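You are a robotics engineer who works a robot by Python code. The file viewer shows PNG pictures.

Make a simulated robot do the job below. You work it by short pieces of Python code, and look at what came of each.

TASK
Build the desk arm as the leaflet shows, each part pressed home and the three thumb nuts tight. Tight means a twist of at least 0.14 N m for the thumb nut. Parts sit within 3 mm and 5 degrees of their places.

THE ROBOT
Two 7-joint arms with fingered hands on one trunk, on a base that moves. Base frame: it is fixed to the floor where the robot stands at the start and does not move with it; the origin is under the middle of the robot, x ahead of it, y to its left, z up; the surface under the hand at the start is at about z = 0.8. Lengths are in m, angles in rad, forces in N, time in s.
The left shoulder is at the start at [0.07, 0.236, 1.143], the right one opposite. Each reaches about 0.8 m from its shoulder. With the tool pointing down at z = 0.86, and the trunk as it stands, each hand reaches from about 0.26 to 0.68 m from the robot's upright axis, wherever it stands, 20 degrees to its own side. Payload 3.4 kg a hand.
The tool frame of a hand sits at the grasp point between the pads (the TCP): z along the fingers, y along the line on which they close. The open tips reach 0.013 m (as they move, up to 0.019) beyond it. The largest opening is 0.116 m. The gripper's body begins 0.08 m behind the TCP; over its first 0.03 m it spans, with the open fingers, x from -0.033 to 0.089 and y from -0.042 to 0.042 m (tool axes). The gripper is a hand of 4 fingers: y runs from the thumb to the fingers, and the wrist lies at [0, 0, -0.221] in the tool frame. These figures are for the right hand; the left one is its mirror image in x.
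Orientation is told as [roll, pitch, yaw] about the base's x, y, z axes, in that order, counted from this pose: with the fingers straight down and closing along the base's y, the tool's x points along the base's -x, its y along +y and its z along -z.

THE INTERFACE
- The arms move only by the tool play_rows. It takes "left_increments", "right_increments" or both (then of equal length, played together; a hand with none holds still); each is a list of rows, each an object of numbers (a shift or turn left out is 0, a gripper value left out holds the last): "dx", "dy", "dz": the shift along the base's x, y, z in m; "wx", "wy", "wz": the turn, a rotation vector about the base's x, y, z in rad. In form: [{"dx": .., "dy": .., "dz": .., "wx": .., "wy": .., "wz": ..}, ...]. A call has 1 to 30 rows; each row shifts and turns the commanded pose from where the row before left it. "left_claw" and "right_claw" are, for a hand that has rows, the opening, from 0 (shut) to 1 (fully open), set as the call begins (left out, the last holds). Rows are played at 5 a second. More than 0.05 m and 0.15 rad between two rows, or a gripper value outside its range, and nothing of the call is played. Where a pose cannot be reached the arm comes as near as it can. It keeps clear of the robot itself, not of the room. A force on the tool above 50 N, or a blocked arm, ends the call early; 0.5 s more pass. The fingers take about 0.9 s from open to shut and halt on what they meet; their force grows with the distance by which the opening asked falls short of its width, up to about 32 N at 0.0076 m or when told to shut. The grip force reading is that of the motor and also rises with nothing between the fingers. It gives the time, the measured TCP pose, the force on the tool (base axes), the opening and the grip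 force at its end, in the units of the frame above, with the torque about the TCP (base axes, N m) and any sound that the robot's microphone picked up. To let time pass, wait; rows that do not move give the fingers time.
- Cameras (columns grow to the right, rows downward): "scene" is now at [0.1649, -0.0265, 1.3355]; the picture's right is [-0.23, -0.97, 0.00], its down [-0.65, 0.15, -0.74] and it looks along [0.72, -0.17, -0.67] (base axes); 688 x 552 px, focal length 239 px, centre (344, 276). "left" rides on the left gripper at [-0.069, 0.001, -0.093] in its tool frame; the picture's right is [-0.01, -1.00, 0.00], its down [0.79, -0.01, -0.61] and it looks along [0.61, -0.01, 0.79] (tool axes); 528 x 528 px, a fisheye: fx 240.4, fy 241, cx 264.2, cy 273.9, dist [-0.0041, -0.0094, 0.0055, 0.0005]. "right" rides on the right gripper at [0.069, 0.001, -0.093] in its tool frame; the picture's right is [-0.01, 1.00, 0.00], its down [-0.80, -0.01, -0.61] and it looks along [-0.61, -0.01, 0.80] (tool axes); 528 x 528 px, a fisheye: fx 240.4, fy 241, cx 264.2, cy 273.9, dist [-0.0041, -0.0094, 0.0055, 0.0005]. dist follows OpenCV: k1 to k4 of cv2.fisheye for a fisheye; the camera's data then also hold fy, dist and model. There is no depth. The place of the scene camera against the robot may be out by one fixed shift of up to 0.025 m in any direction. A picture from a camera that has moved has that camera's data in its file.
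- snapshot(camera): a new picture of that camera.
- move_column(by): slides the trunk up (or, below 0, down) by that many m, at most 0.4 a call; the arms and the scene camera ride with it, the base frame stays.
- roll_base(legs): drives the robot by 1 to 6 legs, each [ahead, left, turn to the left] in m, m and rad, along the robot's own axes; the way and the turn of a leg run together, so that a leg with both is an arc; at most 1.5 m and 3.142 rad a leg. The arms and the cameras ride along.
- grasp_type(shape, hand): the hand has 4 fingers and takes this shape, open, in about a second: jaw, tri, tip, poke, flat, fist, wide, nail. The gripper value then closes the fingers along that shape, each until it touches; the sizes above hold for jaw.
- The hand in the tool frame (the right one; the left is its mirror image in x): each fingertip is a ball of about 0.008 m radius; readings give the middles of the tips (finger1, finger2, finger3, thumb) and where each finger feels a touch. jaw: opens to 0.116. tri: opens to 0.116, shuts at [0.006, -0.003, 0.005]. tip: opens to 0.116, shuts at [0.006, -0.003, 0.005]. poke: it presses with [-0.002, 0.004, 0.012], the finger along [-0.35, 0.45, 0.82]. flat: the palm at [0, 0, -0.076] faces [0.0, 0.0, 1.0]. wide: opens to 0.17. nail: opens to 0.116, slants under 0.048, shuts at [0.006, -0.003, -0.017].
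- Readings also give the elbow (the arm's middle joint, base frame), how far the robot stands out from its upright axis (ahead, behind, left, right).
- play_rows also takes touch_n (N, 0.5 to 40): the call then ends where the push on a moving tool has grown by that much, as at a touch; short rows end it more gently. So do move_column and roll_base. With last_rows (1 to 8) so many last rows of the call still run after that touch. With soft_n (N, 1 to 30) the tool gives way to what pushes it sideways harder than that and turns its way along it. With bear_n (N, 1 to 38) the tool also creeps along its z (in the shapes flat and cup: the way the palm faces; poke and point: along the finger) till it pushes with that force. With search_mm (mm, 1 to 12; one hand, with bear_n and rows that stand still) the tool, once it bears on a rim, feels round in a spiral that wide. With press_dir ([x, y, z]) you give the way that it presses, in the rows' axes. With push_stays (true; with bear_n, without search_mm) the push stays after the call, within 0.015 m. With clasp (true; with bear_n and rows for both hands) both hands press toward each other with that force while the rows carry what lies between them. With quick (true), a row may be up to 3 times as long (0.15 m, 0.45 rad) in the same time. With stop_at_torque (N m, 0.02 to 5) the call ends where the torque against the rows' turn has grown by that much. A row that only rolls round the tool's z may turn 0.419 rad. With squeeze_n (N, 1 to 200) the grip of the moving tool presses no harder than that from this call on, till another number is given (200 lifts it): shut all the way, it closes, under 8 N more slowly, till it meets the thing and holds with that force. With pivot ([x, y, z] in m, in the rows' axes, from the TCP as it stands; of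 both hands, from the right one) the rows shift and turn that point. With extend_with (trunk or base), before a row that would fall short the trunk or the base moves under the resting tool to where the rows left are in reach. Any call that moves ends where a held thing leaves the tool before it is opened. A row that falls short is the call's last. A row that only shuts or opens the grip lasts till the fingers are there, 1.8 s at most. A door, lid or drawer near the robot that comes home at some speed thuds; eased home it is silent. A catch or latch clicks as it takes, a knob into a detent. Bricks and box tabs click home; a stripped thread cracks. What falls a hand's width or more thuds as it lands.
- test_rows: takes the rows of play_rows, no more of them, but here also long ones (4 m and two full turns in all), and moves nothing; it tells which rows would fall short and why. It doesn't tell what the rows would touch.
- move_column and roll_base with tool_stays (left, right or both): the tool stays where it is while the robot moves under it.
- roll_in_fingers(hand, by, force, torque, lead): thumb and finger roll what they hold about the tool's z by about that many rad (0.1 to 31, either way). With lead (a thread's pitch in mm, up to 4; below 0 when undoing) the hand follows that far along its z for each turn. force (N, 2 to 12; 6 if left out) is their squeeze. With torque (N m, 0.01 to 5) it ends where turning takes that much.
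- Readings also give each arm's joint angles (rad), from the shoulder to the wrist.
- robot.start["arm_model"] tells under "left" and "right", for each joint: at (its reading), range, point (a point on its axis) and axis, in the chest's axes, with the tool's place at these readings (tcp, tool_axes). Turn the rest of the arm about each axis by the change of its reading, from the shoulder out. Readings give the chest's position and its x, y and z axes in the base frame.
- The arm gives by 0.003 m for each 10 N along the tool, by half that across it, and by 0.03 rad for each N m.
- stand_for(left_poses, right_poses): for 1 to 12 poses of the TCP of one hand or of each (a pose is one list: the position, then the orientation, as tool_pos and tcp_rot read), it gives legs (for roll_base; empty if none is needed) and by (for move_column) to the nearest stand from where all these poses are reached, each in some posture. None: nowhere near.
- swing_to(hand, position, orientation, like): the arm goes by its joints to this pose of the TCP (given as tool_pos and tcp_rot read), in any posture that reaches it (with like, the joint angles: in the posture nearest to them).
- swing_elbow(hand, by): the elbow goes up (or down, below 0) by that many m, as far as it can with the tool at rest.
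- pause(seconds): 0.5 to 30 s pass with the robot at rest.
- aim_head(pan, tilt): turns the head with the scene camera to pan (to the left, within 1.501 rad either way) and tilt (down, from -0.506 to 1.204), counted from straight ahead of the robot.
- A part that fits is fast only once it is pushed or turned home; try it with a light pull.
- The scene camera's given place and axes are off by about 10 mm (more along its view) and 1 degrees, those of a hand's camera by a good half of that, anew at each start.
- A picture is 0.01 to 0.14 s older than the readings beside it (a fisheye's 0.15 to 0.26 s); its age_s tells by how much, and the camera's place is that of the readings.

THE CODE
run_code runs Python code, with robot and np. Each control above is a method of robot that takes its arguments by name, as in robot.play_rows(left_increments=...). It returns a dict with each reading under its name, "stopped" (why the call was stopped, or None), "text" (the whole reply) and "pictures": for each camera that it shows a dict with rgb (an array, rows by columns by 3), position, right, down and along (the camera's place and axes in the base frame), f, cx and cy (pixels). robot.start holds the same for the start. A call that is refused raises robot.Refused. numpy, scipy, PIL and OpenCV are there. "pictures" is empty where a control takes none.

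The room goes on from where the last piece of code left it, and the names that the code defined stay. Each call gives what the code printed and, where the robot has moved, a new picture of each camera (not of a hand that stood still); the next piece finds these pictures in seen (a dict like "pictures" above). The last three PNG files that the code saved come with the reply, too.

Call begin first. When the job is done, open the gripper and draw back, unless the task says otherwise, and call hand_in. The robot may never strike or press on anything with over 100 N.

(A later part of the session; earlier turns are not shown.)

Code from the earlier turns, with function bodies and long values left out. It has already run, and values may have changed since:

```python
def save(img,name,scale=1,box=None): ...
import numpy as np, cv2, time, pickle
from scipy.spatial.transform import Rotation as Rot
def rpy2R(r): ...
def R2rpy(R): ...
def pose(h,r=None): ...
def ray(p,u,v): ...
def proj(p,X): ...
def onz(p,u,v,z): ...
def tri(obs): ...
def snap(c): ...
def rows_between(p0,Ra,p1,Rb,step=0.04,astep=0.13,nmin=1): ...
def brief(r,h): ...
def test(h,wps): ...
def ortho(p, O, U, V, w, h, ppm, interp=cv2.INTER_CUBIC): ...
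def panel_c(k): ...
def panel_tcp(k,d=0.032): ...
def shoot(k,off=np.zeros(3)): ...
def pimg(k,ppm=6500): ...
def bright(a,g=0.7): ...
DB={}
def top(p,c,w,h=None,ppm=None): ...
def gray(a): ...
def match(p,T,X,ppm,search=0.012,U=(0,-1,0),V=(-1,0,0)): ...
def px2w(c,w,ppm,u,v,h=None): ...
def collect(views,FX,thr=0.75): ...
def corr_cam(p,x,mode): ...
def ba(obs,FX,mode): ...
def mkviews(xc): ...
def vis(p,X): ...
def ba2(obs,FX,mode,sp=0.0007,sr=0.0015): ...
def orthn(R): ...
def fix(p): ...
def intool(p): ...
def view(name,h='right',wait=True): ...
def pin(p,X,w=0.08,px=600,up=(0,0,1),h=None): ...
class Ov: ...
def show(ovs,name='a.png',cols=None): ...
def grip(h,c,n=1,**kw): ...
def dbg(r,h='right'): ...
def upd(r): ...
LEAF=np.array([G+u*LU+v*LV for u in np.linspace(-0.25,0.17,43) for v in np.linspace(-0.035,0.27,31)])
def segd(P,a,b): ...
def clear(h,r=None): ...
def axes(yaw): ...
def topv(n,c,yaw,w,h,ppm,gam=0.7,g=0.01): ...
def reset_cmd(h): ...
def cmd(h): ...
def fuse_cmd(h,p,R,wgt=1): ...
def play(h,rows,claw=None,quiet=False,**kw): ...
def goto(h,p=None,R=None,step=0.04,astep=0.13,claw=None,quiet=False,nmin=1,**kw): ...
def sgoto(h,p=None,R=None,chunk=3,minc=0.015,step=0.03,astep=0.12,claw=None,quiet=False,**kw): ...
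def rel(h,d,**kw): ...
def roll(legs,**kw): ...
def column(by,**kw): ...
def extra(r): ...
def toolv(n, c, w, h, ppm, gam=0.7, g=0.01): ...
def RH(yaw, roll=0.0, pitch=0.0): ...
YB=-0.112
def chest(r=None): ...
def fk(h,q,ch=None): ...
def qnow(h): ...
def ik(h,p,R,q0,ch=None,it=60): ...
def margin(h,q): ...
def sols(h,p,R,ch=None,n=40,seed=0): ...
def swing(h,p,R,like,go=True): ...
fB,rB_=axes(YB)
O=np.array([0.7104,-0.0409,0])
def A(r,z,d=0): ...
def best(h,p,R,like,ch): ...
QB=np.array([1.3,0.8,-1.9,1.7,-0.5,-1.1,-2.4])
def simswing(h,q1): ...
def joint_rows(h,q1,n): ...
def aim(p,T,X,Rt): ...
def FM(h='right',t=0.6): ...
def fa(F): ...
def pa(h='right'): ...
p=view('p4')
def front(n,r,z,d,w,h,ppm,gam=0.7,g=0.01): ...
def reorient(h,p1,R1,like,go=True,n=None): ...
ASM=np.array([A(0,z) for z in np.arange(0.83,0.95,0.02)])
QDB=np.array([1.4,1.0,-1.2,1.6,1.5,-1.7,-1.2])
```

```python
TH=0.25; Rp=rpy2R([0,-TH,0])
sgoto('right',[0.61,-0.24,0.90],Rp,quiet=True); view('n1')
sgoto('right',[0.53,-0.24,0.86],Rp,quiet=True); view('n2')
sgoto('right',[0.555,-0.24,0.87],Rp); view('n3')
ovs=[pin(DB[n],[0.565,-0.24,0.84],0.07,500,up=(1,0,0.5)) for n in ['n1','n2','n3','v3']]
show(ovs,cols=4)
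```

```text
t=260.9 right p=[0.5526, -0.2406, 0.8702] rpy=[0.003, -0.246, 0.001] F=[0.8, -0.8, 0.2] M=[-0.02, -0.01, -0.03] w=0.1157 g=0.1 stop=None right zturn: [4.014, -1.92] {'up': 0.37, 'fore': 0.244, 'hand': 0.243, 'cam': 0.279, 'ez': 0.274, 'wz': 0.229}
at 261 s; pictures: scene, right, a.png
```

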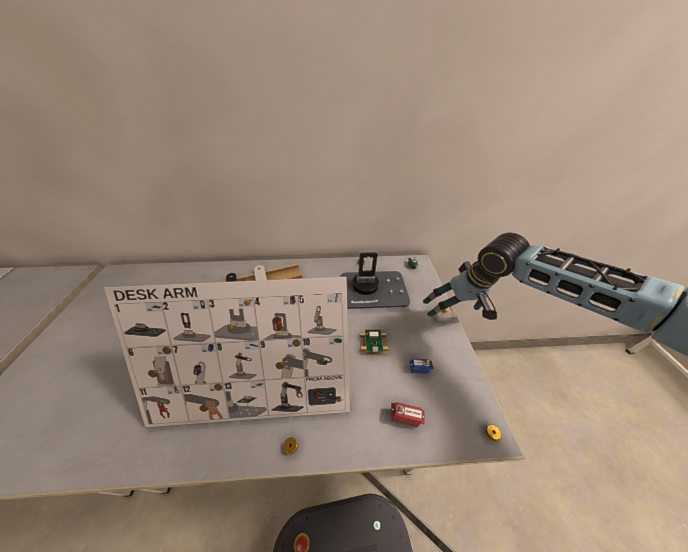

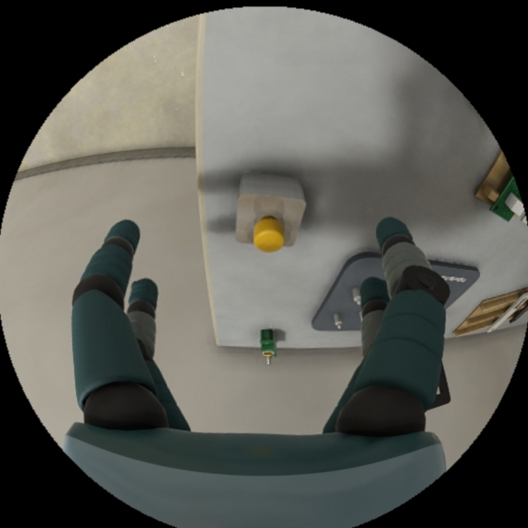

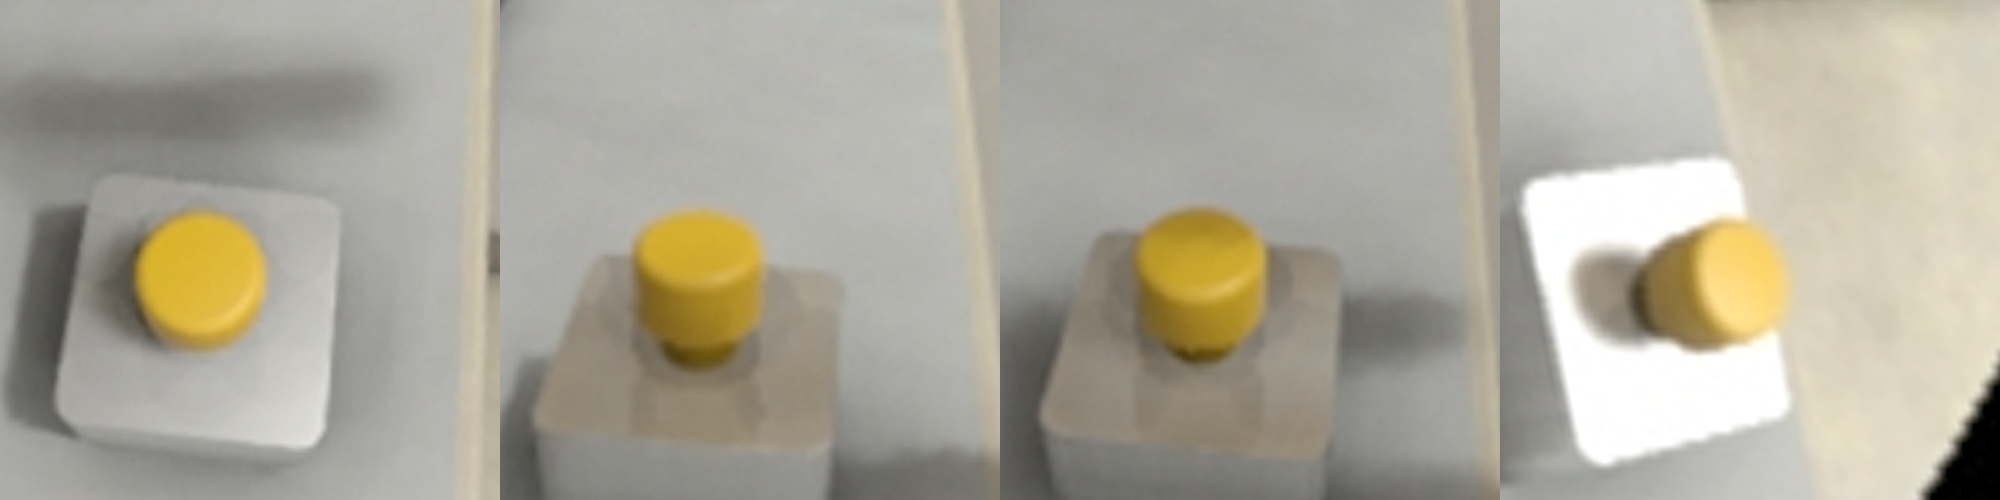

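```python
a,b,c_,d_=ovs
Xt,e=tri([a.uv(200,274),b.uv(699-500,247),c_.uv(1201-1000,255),d_.uv(1741-1500,279)]);print(Xt,e)
print('holder',tri([a.uv(325,447),b.uv(833-500,455),c_.uv(1332-1000,458)]))
def circ(C,axis,r):
    axis=np.asarray(axis,float);a=np.cross(axis,[0.3,0.5,0.8]);a/=np.linalg.norm(a);b=np.cross(axis,a);t=np.linspace(0,2*np.pi,48)[:,None]
    return np.asarray(C)+r*(np.cos(t)*a+np.sin(t)*b)
Z=np.array([0,0,1.])
ovs=[pin(DB[n],Xt-[0,0,0.008],0.04,450,up=(1,0,0.5)) for n in ['n1','n2','n3','v3']]
for o in ovs:
    o.line(circ(Xt,Z,0.008));o.line(circ(Xt-0.012*Z,Z,0.008),(0,255,255));o.line(circ(Xt-0.020*Z,Z,0.005),(0,0,255))
show(ovs)
```

```text
[ 0.5611 -0.2332  0.8432] [0.0006, 0.0002, 0.0002, 0.0007]
holder (array([ 0.5395, -0.2508,  0.8264]), [0.0001, 0.0003, 0.0003])
at 261 s; pictures: a.png
```

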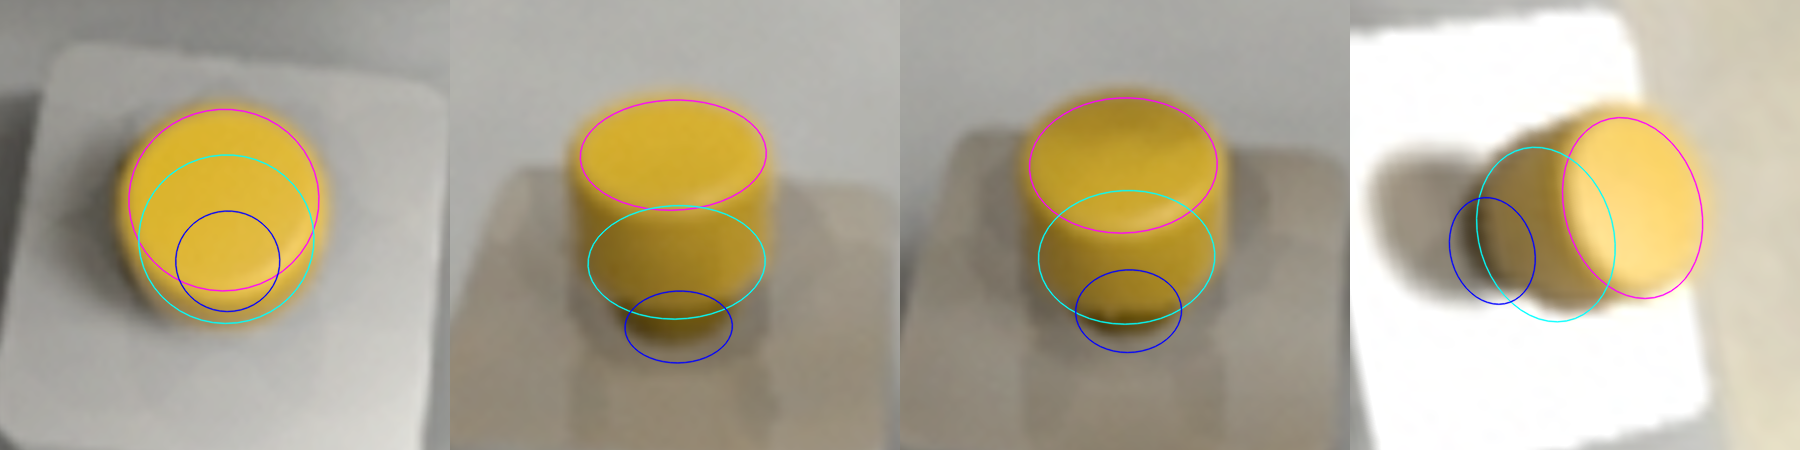

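```python
Xh=np.array([0.5611,-0.2332,0.8374]); Tp=np.array([-0.019,0,0.0045])
grip('right',0.30,quiet=True)
goto('right',Xh-Rp@Tp+[0,0,0.02],Rp,step=0.02,quiet=True); p=view('n4')
o1=pin(p,Xt-[0,0,0.008],0.07,500,up=(1,0,0.5));o1.line(circ(Xt,Z,0.009))
P1,R1=aim(p,Tp,Xh,Rp)
goto('right',P1,R1,step=0.004,touch_n=3); p=view('n5'); print(p['fp']+p['fR']@Tp-Xh)
o2=pin(p,Xt-[0,0,0.008],0.07,500,up=(1,0,0.5));o2.line(circ(Xt,Z,0.009))
show([o1,o2])
print(tri([o2.uv(*o2.px(Xt))]+[a.uv(200,274)]))
```

```text
t=266.0 right p=[0.5432, -0.2331, 0.8367] rpy=[0.002, -0.247, -0.002] F=[-0.9, 1.1, 0.2] M=[0.03, 0.02, 0.03] w=0.0337 g=0.1 stop=None right zturn: [4.014, -1.92]
[ 0.0009 -0.0008 -0.0006]
(array([ 0.5604, -0.2331,  0.8436]), [0.0, 0.0])
at 266 s; pictures: scene, right, a.png
```

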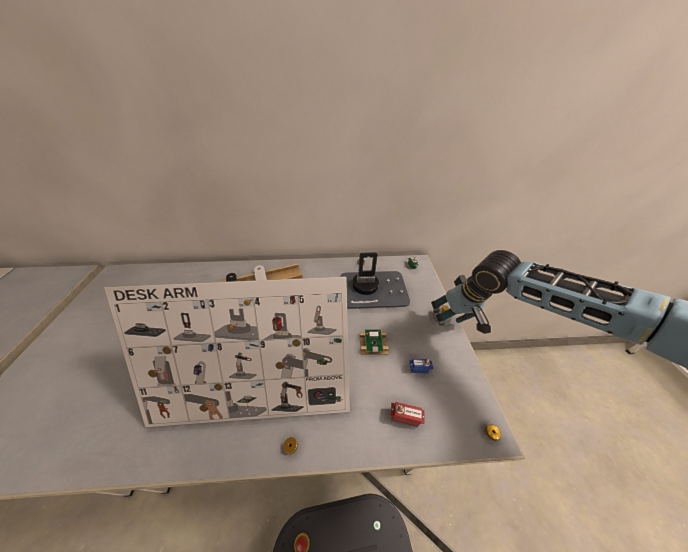

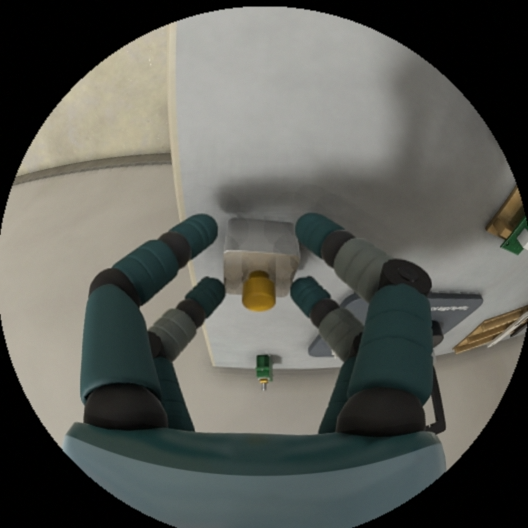

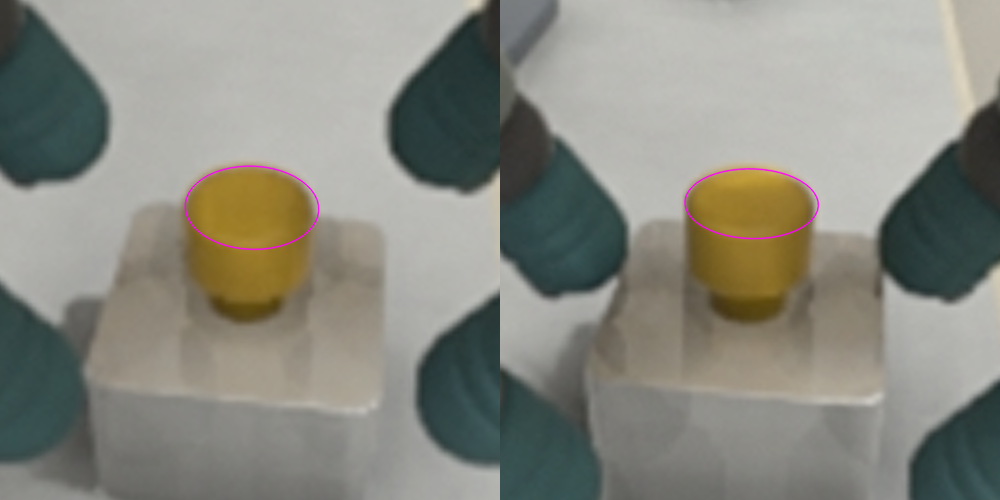

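```python
rel('right',[-0.0005,0.001,0.0005],quiet=True)
r=grip('right',0.0,n=3,squeeze_n=14); print(r['right_fingertips'])
view('n6')
```

```text
t=269.3 right p=[0.542, -0.2317, 0.8374] rpy=[0.001, -0.25, -0.001] F=[-0.4, -1.5, 0.6] M=[0.04, 0.01, -0.03] w=0.003 g=13.7 stop=None left_mean force: [-0.17, -0.06, -0.22] | right_mean force: [-0.17, -0.16, 0.03] | right_touch: [-, [-0.0188, 0.0094, 0.0045], [-0.0184, -0.0086, 0.005], -] | right zturn: [4.014, -1.92]
[[0.0189, 0.0057, 0.0043], [-0.0186, 0.0139, 0.0033], [-0.0195, -0.0148, 0.0037], [0.0188, -0.0039, 0.0039]]
at 270 s; pictures: scene, right
```

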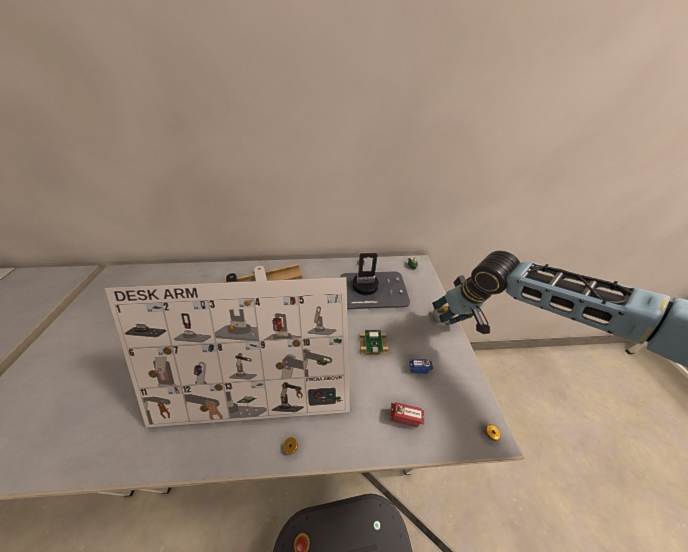

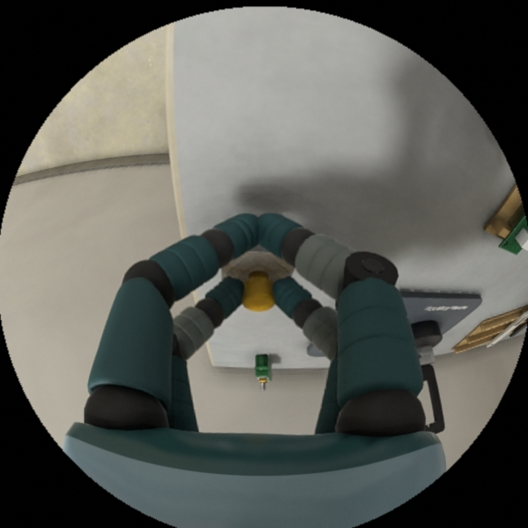

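```python
r=grip('right',0.075,n=4); print(r['right_fingertips'])
view('n7')
```

```text
t=271.6 right p=[0.5419, -0.2313, 0.8379] rpy=[0.001, -0.25, -0.001] F=[-0.2, 1.0, 1.3] M=[0.04, 0.0, 0.05] w=0.009 g=0.1 stop=None left_mean force: [-0.03, -0.02, -0.1] | right_mean force: [-0.13, -0.07, 0.48] | right_touch: [-, [-0.0188, 0.0088, 0.0061], [-0.018, -0.009, 0.0059], -] | right zturn: [4.014, -1.92]
[[0.0194, 0.0113, 0.0048], [-0.0189, 0.0156, 0.0064], [-0.0194, -0.0156, 0.0046], [0.0184, -0.0121, 0.0043]]
at 272 s; pictures: scene, right
```

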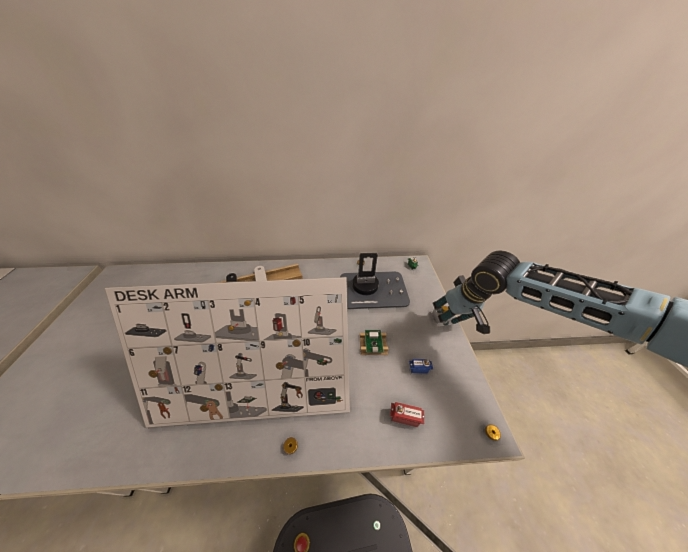

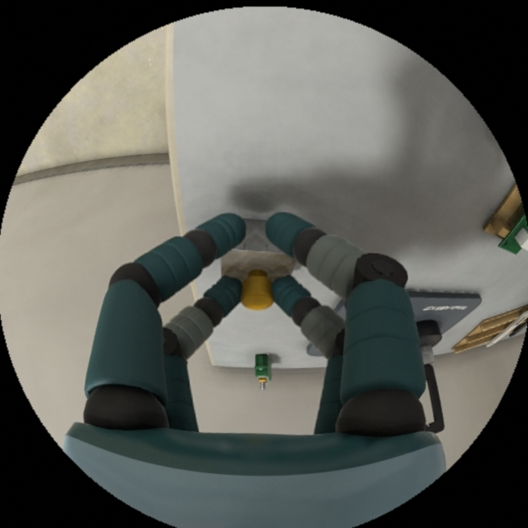

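```python
r=grip('right',0.0,n=3,squeeze_n=20); print(r['right_fingertips']); view('n8')
rel('right',[0,0,0.012],step=0.003); print(FM())
rel('right',[0,0,0.04],step=0.008); p=view('n9')
ax=np.array([np.sin(TH),0,np.cos(TH)])
def pinmodel(o,C,ax,L=0.024):
    o.line(circ(C-0.006*ax,ax,0.009));o.line(circ(C+0.006*ax,ax,0.009));o.line(circ(C+0.011*ax,ax,0.005),(0,255,255));o.line(circ(C+(0.011+L)*ax,ax,0.003),(0,0,255));return o
ovs=[pinmodel(pin(intool(DB[n]),Tp+0.01*ax,0.06,600,up=(1,0,0)),Tp,ax) for n in ['n8','n9']]
show(ovs)
```

```text
t=273.3 right p=[0.542, -0.2315, 0.8374] rpy=[0.001, -0.25, -0.001] F=[0.4, 0.2, 0.2] M=[0.03, 0.02, 0.01] w=0.0049 g=19.6 stop=None left_mean force: [0.02, -0.1, 0.0] | right_mean force: [0.13, 0.16, 0.48] | right_touch: [-, [-0.0195, 0.0089, 0.0051], [-0.0184, -0.009, 0.0046], -] | right zturn: [4.014, -1.92]
[[0.0187, 0.0046, 0.0029], [-0.0193, 0.0139, 0.0047], [-0.0189, -0.0143, 0.0044], [0.0189, -0.0055, 0.0024]]
t=275.0 right p=[0.5405, -0.2326, 0.8492] rpy=[0.001, -0.25, -0.001] F=[-0.2, -0.2, -0.6] M=[-0.01, 0.01, 0.0] w=0.0049 g=20.1 stop=None right_touch: [-, [-0.0188, 0.0092, 0.0053], [-0.018, -0.0091, 0.0053], -] | right zturn: [4.014, -1.92]
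[ 0.37 -0.33  0.  ]
t=277.1 right p=[0.5409, -0.2326, 0.8893] rpy=[0.001, -0.25, -0.001] F=[-0.7, -0.5, 0.3] M=[0.0, 0.03, -0.03] w=0.0049 g=20.0 stop=None right_touch: [-, [-0.0189, 0.0087, 0.0051], [-0.0176, -0.0088, 0.0057], -] | right zturn: [4.014, -1.92]
at 278 s; pictures: scene, right, a.png
```

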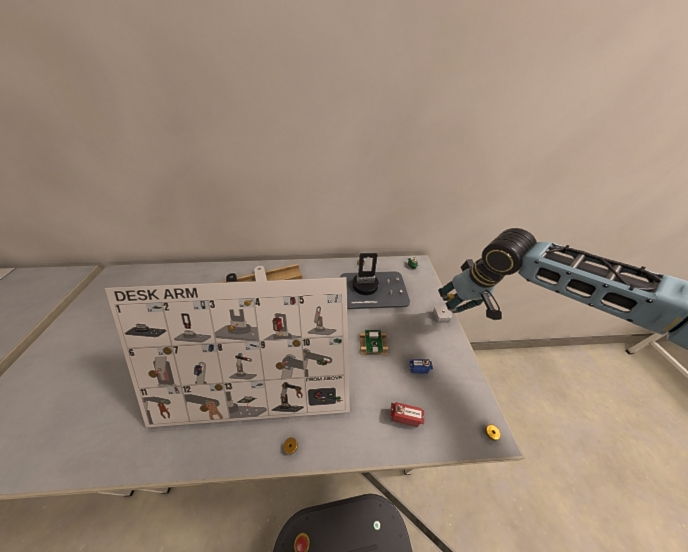

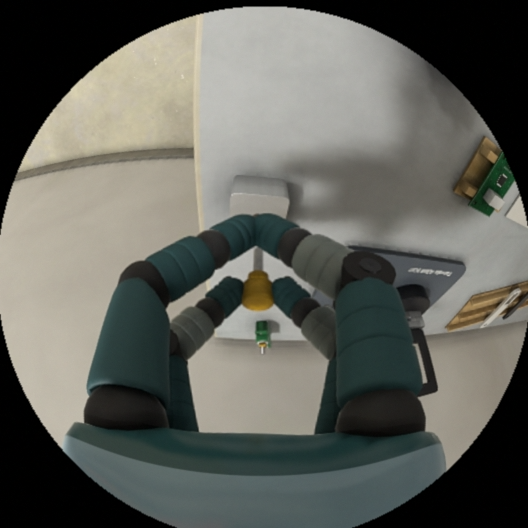

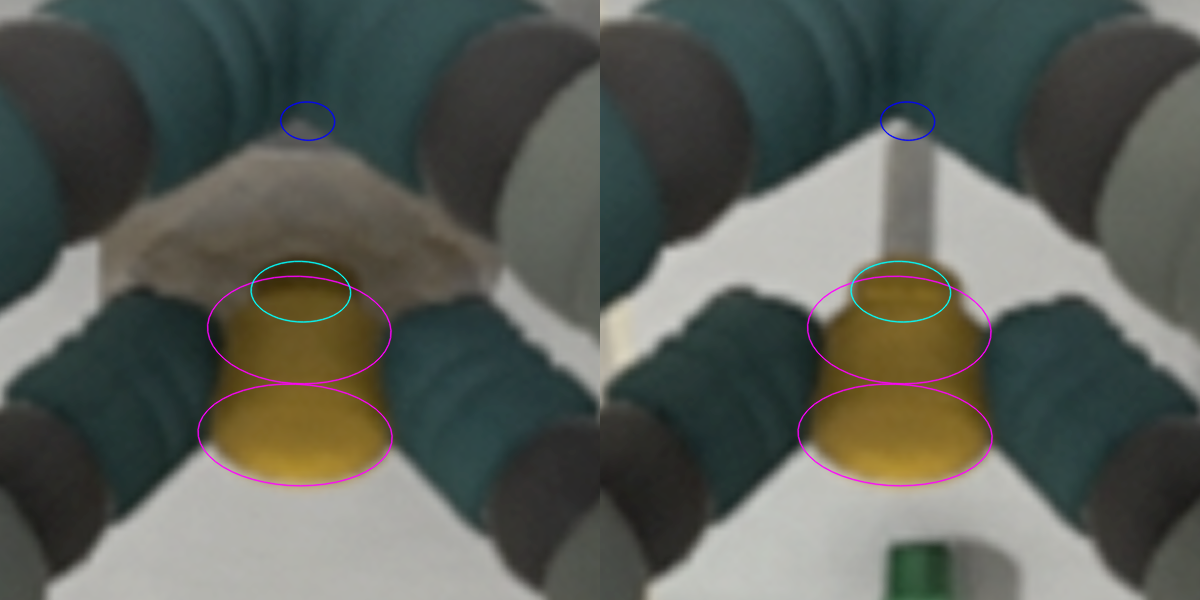

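```python
sgoto('right',[0.55,-0.26,0.98],Rp,quiet=True)
Rpin=RH(YB,0,TH); print('pin axis',Rpin@ax)
reorient('right',[0.64,-0.25,0.98],Rpin,QB)
Tp=np.array([-0.019,0.0004,0.0047]);Ttip=Tp+0.0315*ax
sgoto('right',A(0.02,0.92,-0.07),Rpin,quiet=True)
sgoto('right',A(0.0,0.841,-0.030)-Rpin@Ttip,Rpin,step=0.015)
p=view('i1')
o=pinmodel(pin(intool(p),Tp+0.01*ax,0.06,600,up=(1,0,0)),Tp,ax,0.0205)
show([o,front('i1',0,0.841,-0.0085,0.06,0.06,10000,0.6)])
```

```text
pin axis [ 0.9937 -0.1118  0.    ]
q1 [ 1.51  1.31 -2.    1.89 -0.32 -0.72 -2.73] err 0.0
leaf 0.224 asm 0.226 wrist z 1.042 every row is in reach
t=288.3 right p=[0.6379, -0.2522, 0.9787] rpy=[0.011, 1.317, 3.042] F=[0.2, -0.1, -0.5] M=[0.0, 0.02, 0.03] w=0.005 g=20.1 stop=None right_touch: [-, [-0.0196, 0.0092, 0.0044], [-0.0183, -0.009, 0.0057], -] | right zturn: [6.283, -0.349]
[ 1.424  1.344 -1.892  1.916 -0.309 -0.707 -2.786]
t=293.9 right p=[0.6492, -0.0342, 0.8613] rpy=[0.009, 1.317, 3.043] F=[0.1, 0.7, -0.5] M=[0.02, -0.01, 0.0] w=0.005 g=20.3 stop=None right_touch: [-, [-0.0194, 0.0095, 0.0058], [-0.0184, -0.0087, 0.0055], -] | right zturn: [6.283, -0.698] {'up': 0.275, 'fore': 0.023, 'hand': 0.023, 'cam': 0.127, 'ez': 0.214, 'wz': 0.061}
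at 294 s; pictures: scene, right, a.png
```

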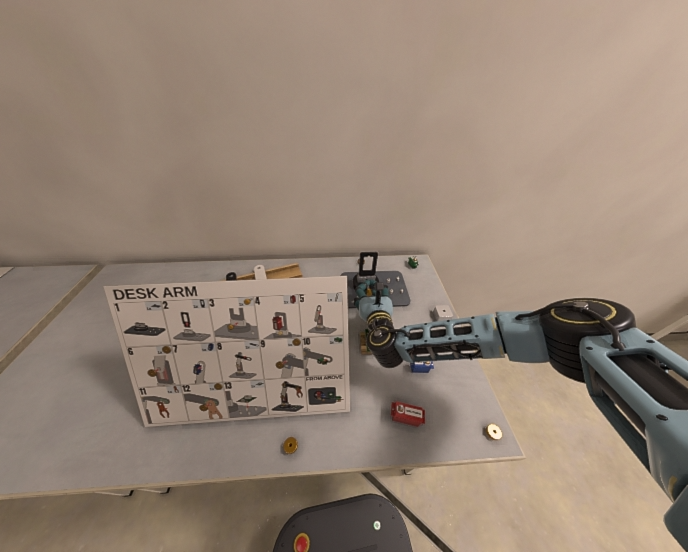

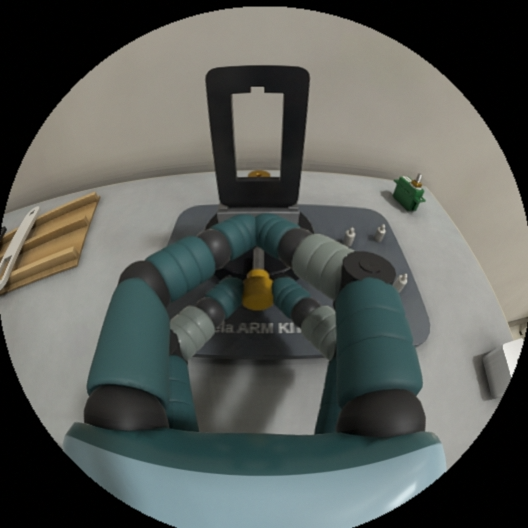

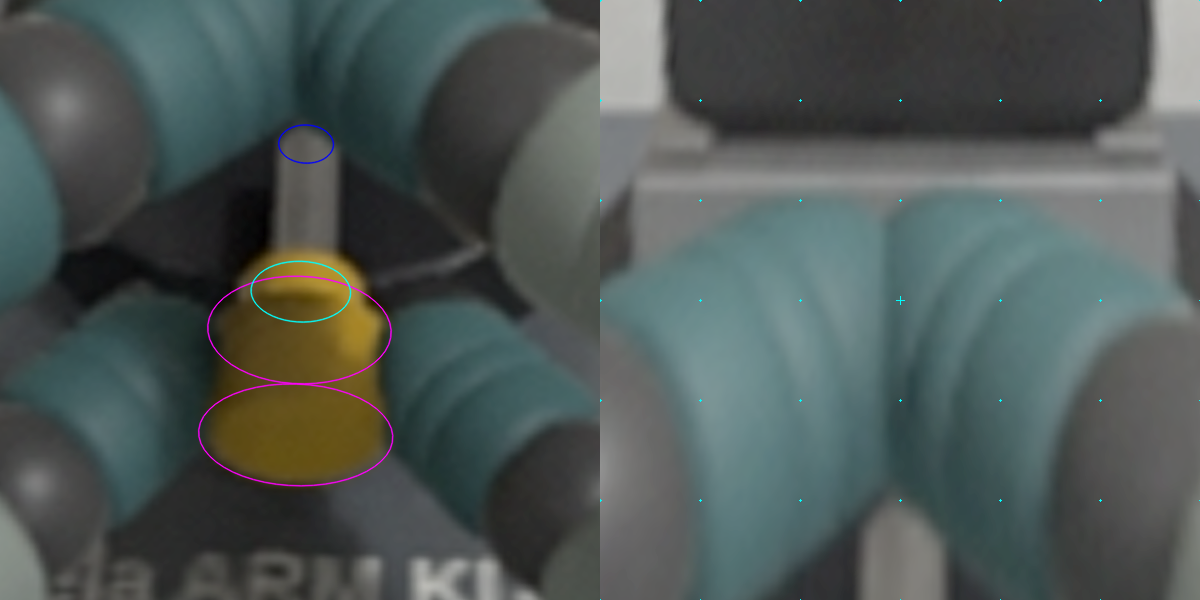

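```python
show([front(n,0,0.845,-0.0080,0.064,0.05,8000,0.55) for n in ['q1','q2','p3','i1']],cols=2)
show([front(n,0,0.90,-0.0022,0.06,0.1,7000,0.55) for n in ['q1','q2','i1']],'b.png')
```

```text
at 294 s; pictures: a.png, b.png
```

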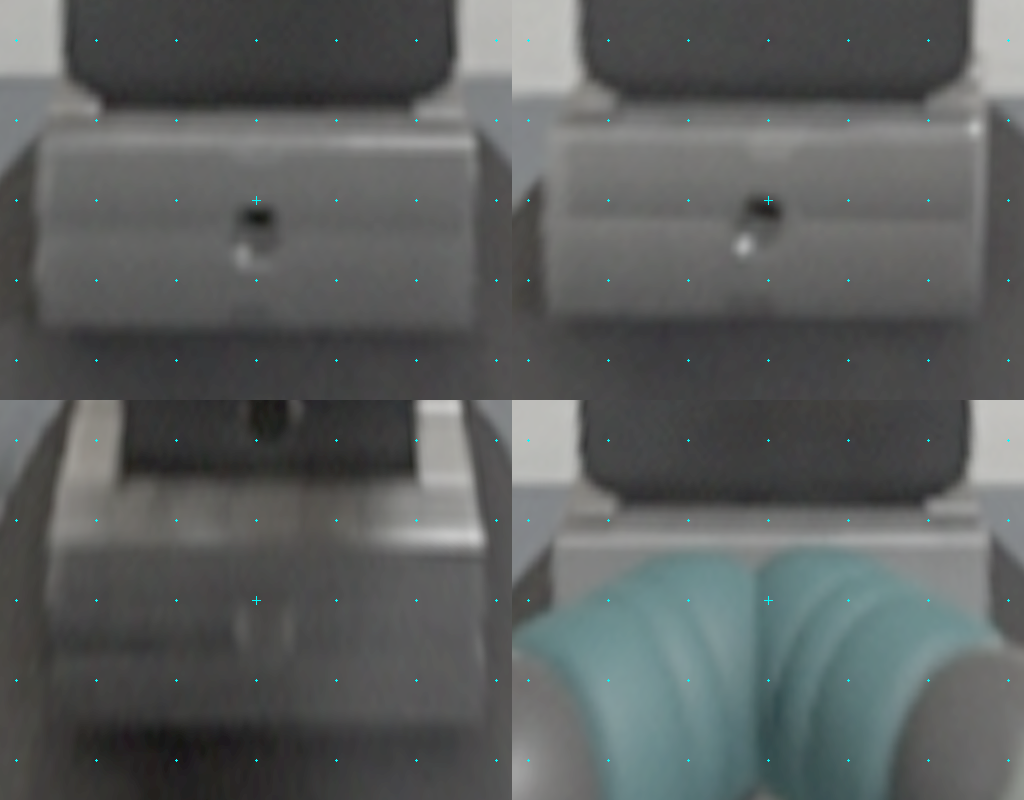

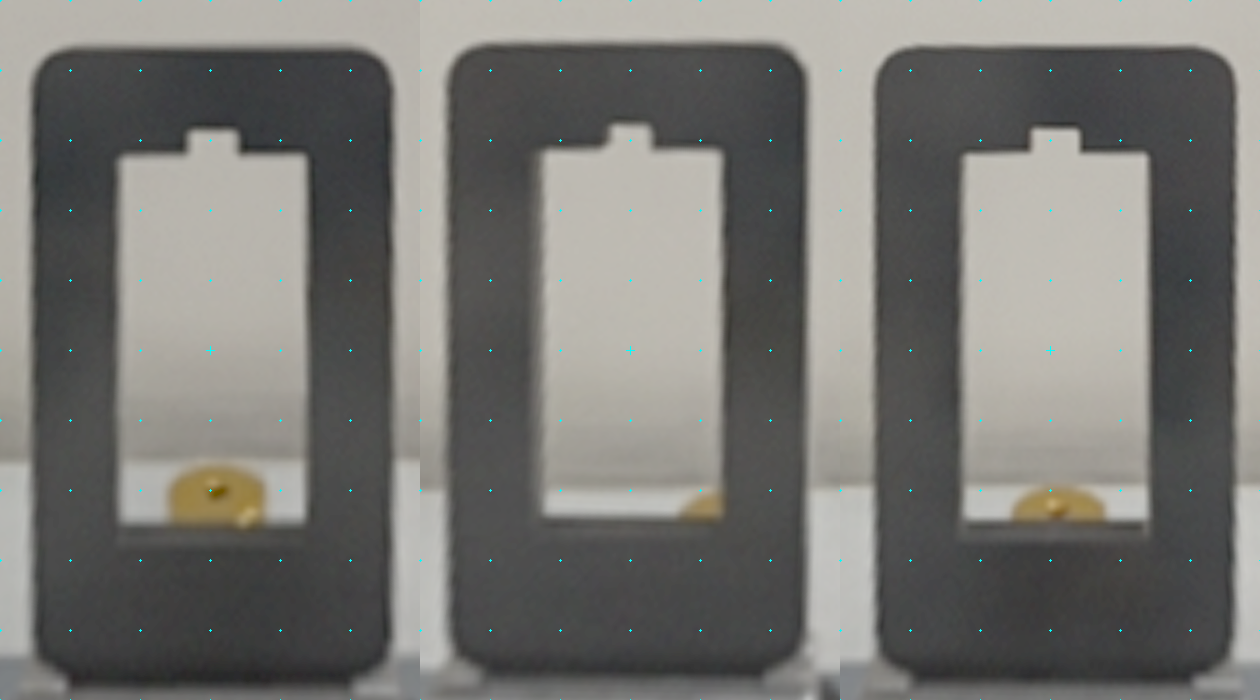

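```python
P1,R1=aim(DB['i1'],Ttip,A(0.0005,0.841,-0.012),Rpin)
goto('right',P1,R1,step=0.005,quiet=True); p=view('i2')
def rep(p,T):
    d=p['fp']+p['fR']@T-O; return np.round([d@rB_,d@fB,d[2]],4)
print('tip',rep(p,Ttip))
show([front('i2',0,0.845,-0.0080,0.064,0.05,8000,0.55),front('i2',0,0.90,-0.0022,0.06,0.1,7000,0.55)])
```

```text
tip [ 0.0013 -0.0127  0.8415]
at 296 s; pictures: scene, right, a.png
```

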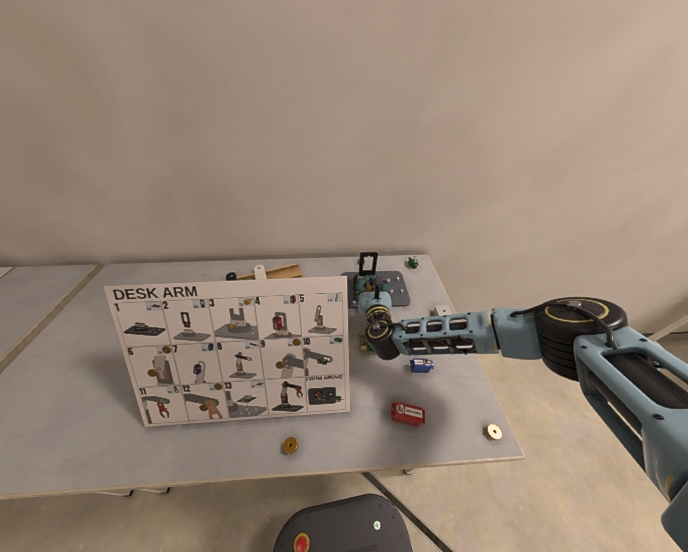

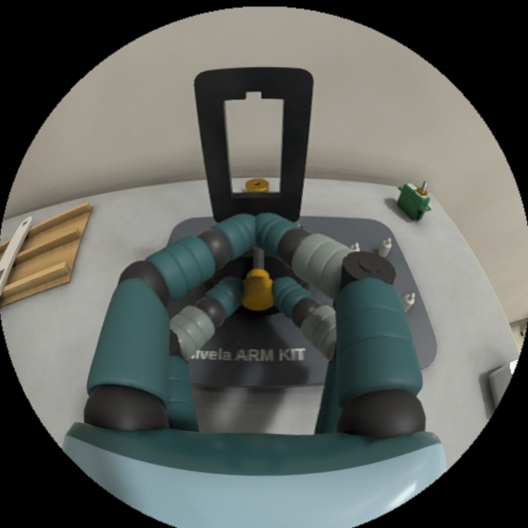

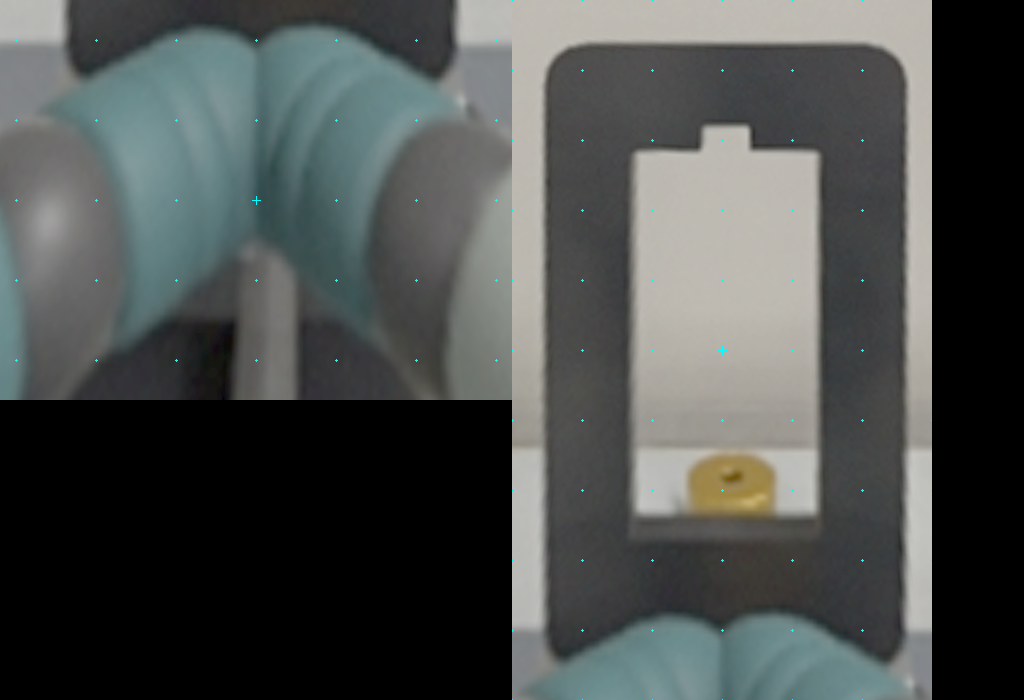

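```python
rel('right',-0.001*rB_,quiet=True)
r=rel('right',0.016*fB,step=0.001,touch_n=3); print(fa(FM()))
p=view('i3');print('tip',rep(p,Ttip))
show([front('i3',0,0.845,-0.0080,0.064,0.05,8000,0.55),front('i3',0,0.90,-0.0022,0.06,0.1,7000,0.55),pinmodel(pin(intool(p),Tp+0.01*ax,0.06,600,up=(1,0,0)),Tp,ax,0.0205)])
```

```text
t=300.0 right p=[0.6828, -0.0365, 0.8594] rpy=[-0.008, 1.325, 3.02] F=[0.1, -0.6, 1.5] M=[-0.01, 0.0, 0.01] w=0.005 g=20.0 stop=None right_touch: [-, [-0.0185, 0.0088, 0.0052], [-0.019, -0.0089, 0.0049], -] | right zturn: [6.109, -0.698]
[-0.1 -0.5  1. ]
tip [0.0004 0.0036 0.8407]
at 301 s; pictures: scene, right, a.png
```

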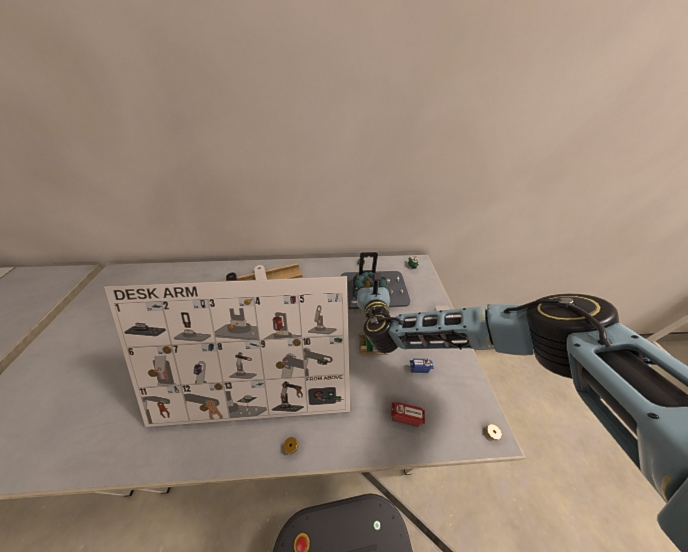

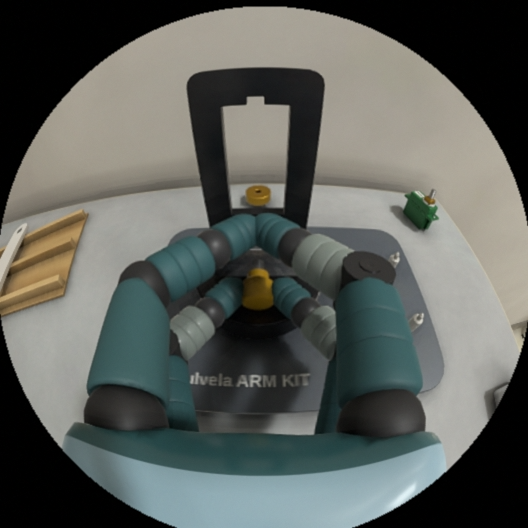

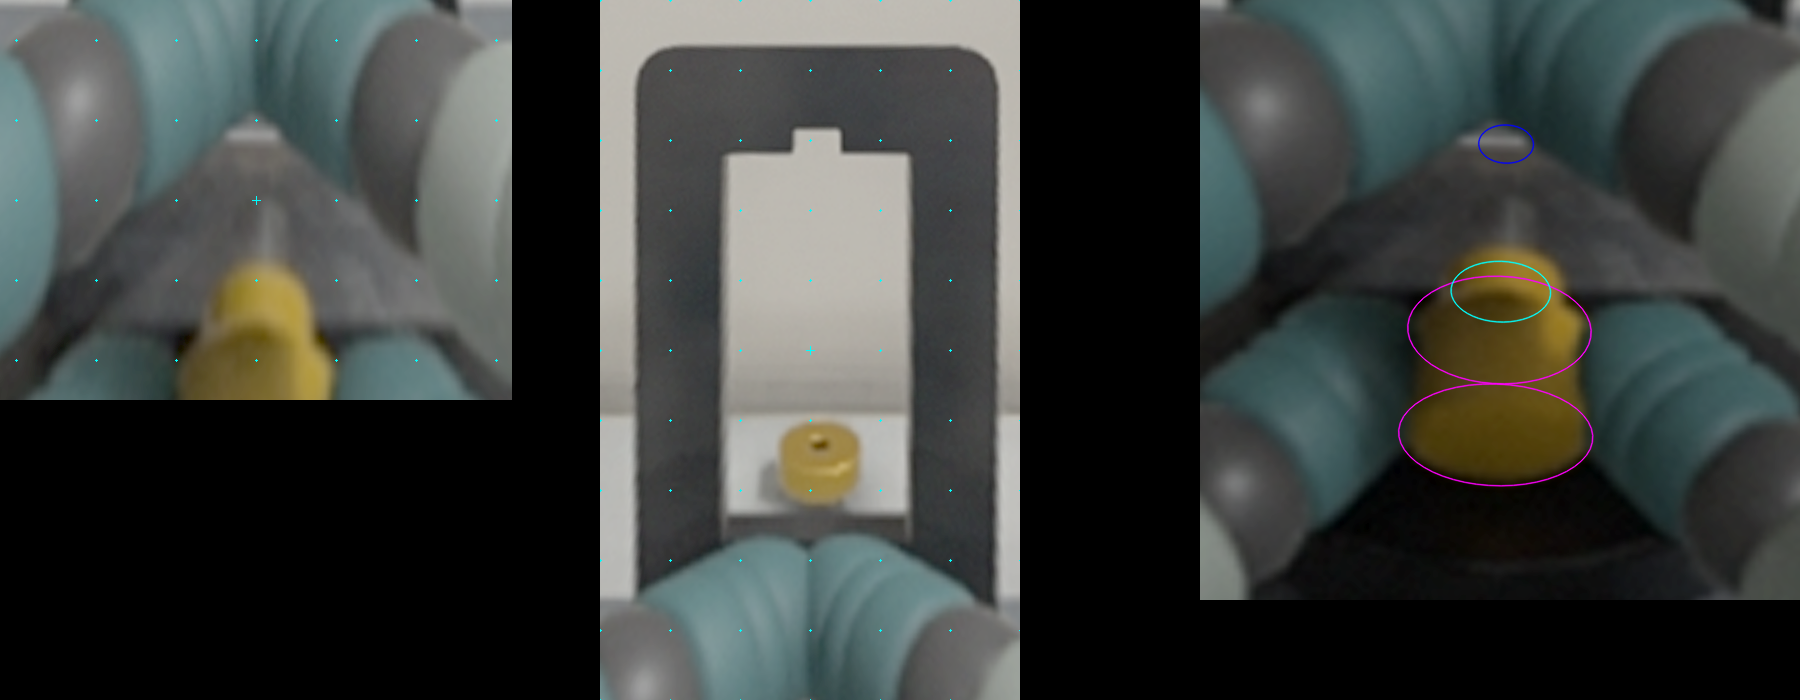

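```python
def push(h,d,step,n,fmax,pr=True):
    d=np.asarray(d,float);out=[]
    for i in range(n):
        r=play(h,[dict(zip(['dx','dy','dz'],map(float,d*step)))]+[{}]*2,quiet=True)
        F=np.array(r.get(h+'_mean force',r[h+'_wrist_force']))
        ex=[l for l in r['text'].split('\n') if 'sound' in l or 'heard' in l or 'click' in l]
        if pr: print(i,pa(h),fa(F),r[h+'_moment'],ex,r['stopped'] or '')
        if -F@d>fmax or r['stopped']: break
    return r
r=push('right',fB,0.001,12,7)
p=view('i4');print('tip',rep(p,Ttip))
show([front('i4',0,0.845,-0.0080,0.064,0.05,8000,0.55),front('i4',0,0.90,-0.0022,0.06,0.1,7000,0.55),pinmodel(pin(intool(p),Tp+0.01*ax,0.06,600,up=(1,0,0)),Tp,ax,0.0205)])
```

```text
0 [-0.0001 -0.0271  0.8612] [-0.3 -0.2  0.6] [0.04, -0.02, 0.02] [] 
1 [-0.0005 -0.0255  0.8597] [-0.7 -0.9  0.5] [-0.02, 0.02, 0.0] [] 
2 [-0.0007 -0.024   0.8613] [-0.7 -0.7  0.7] [0.0, 0.02, 0.03] [] 
3 [-0.0004 -0.0239  0.861 ] [-0.7 -0.8  1. ] [0.0, 0.01, 0.05] [] 
4 [-0.0004 -0.0225  0.8607] [-1.3 -0.7  0.7] [-0.01, -0.03, 0.0] [] 
5 [-0.0003 -0.022   0.8604] [-0.5 -0.7  0.9] [0.01, -0.03, 0.04] [] 
6 [-0.001  -0.0203  0.8598] [-0.1 -1.4  1.2] [-0.01, 0.01, 0.0] [] 
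7 [-0.0014 -0.0201  0.8608] [-0.4 -1.6  2.4] [-0.01, 0.04, 0.01] [] 
8 [-0.0011 -0.0192  0.8611] [-0.2 -3.5  1.8] [0.0, 0.06, 0.03] [] 
9 [-0.0011 -0.019   0.8611] [ 0.5 -5.7  2.5] [0.02, 0.12, -0.01] [] 
10 [-0.0011 -0.0189  0.8612] [-0.2 -6.8  3. ] [0.0, 0.14, -0.01] [] 
11 [-0.0012 -0.0187  0.8606] [ 0.3 -8.2  2.5] [0.01, 0.2, -0.02] [] 
tip [-0.      0.0119  0.8415]
at 310 s; pictures: scene, right, a.png
```

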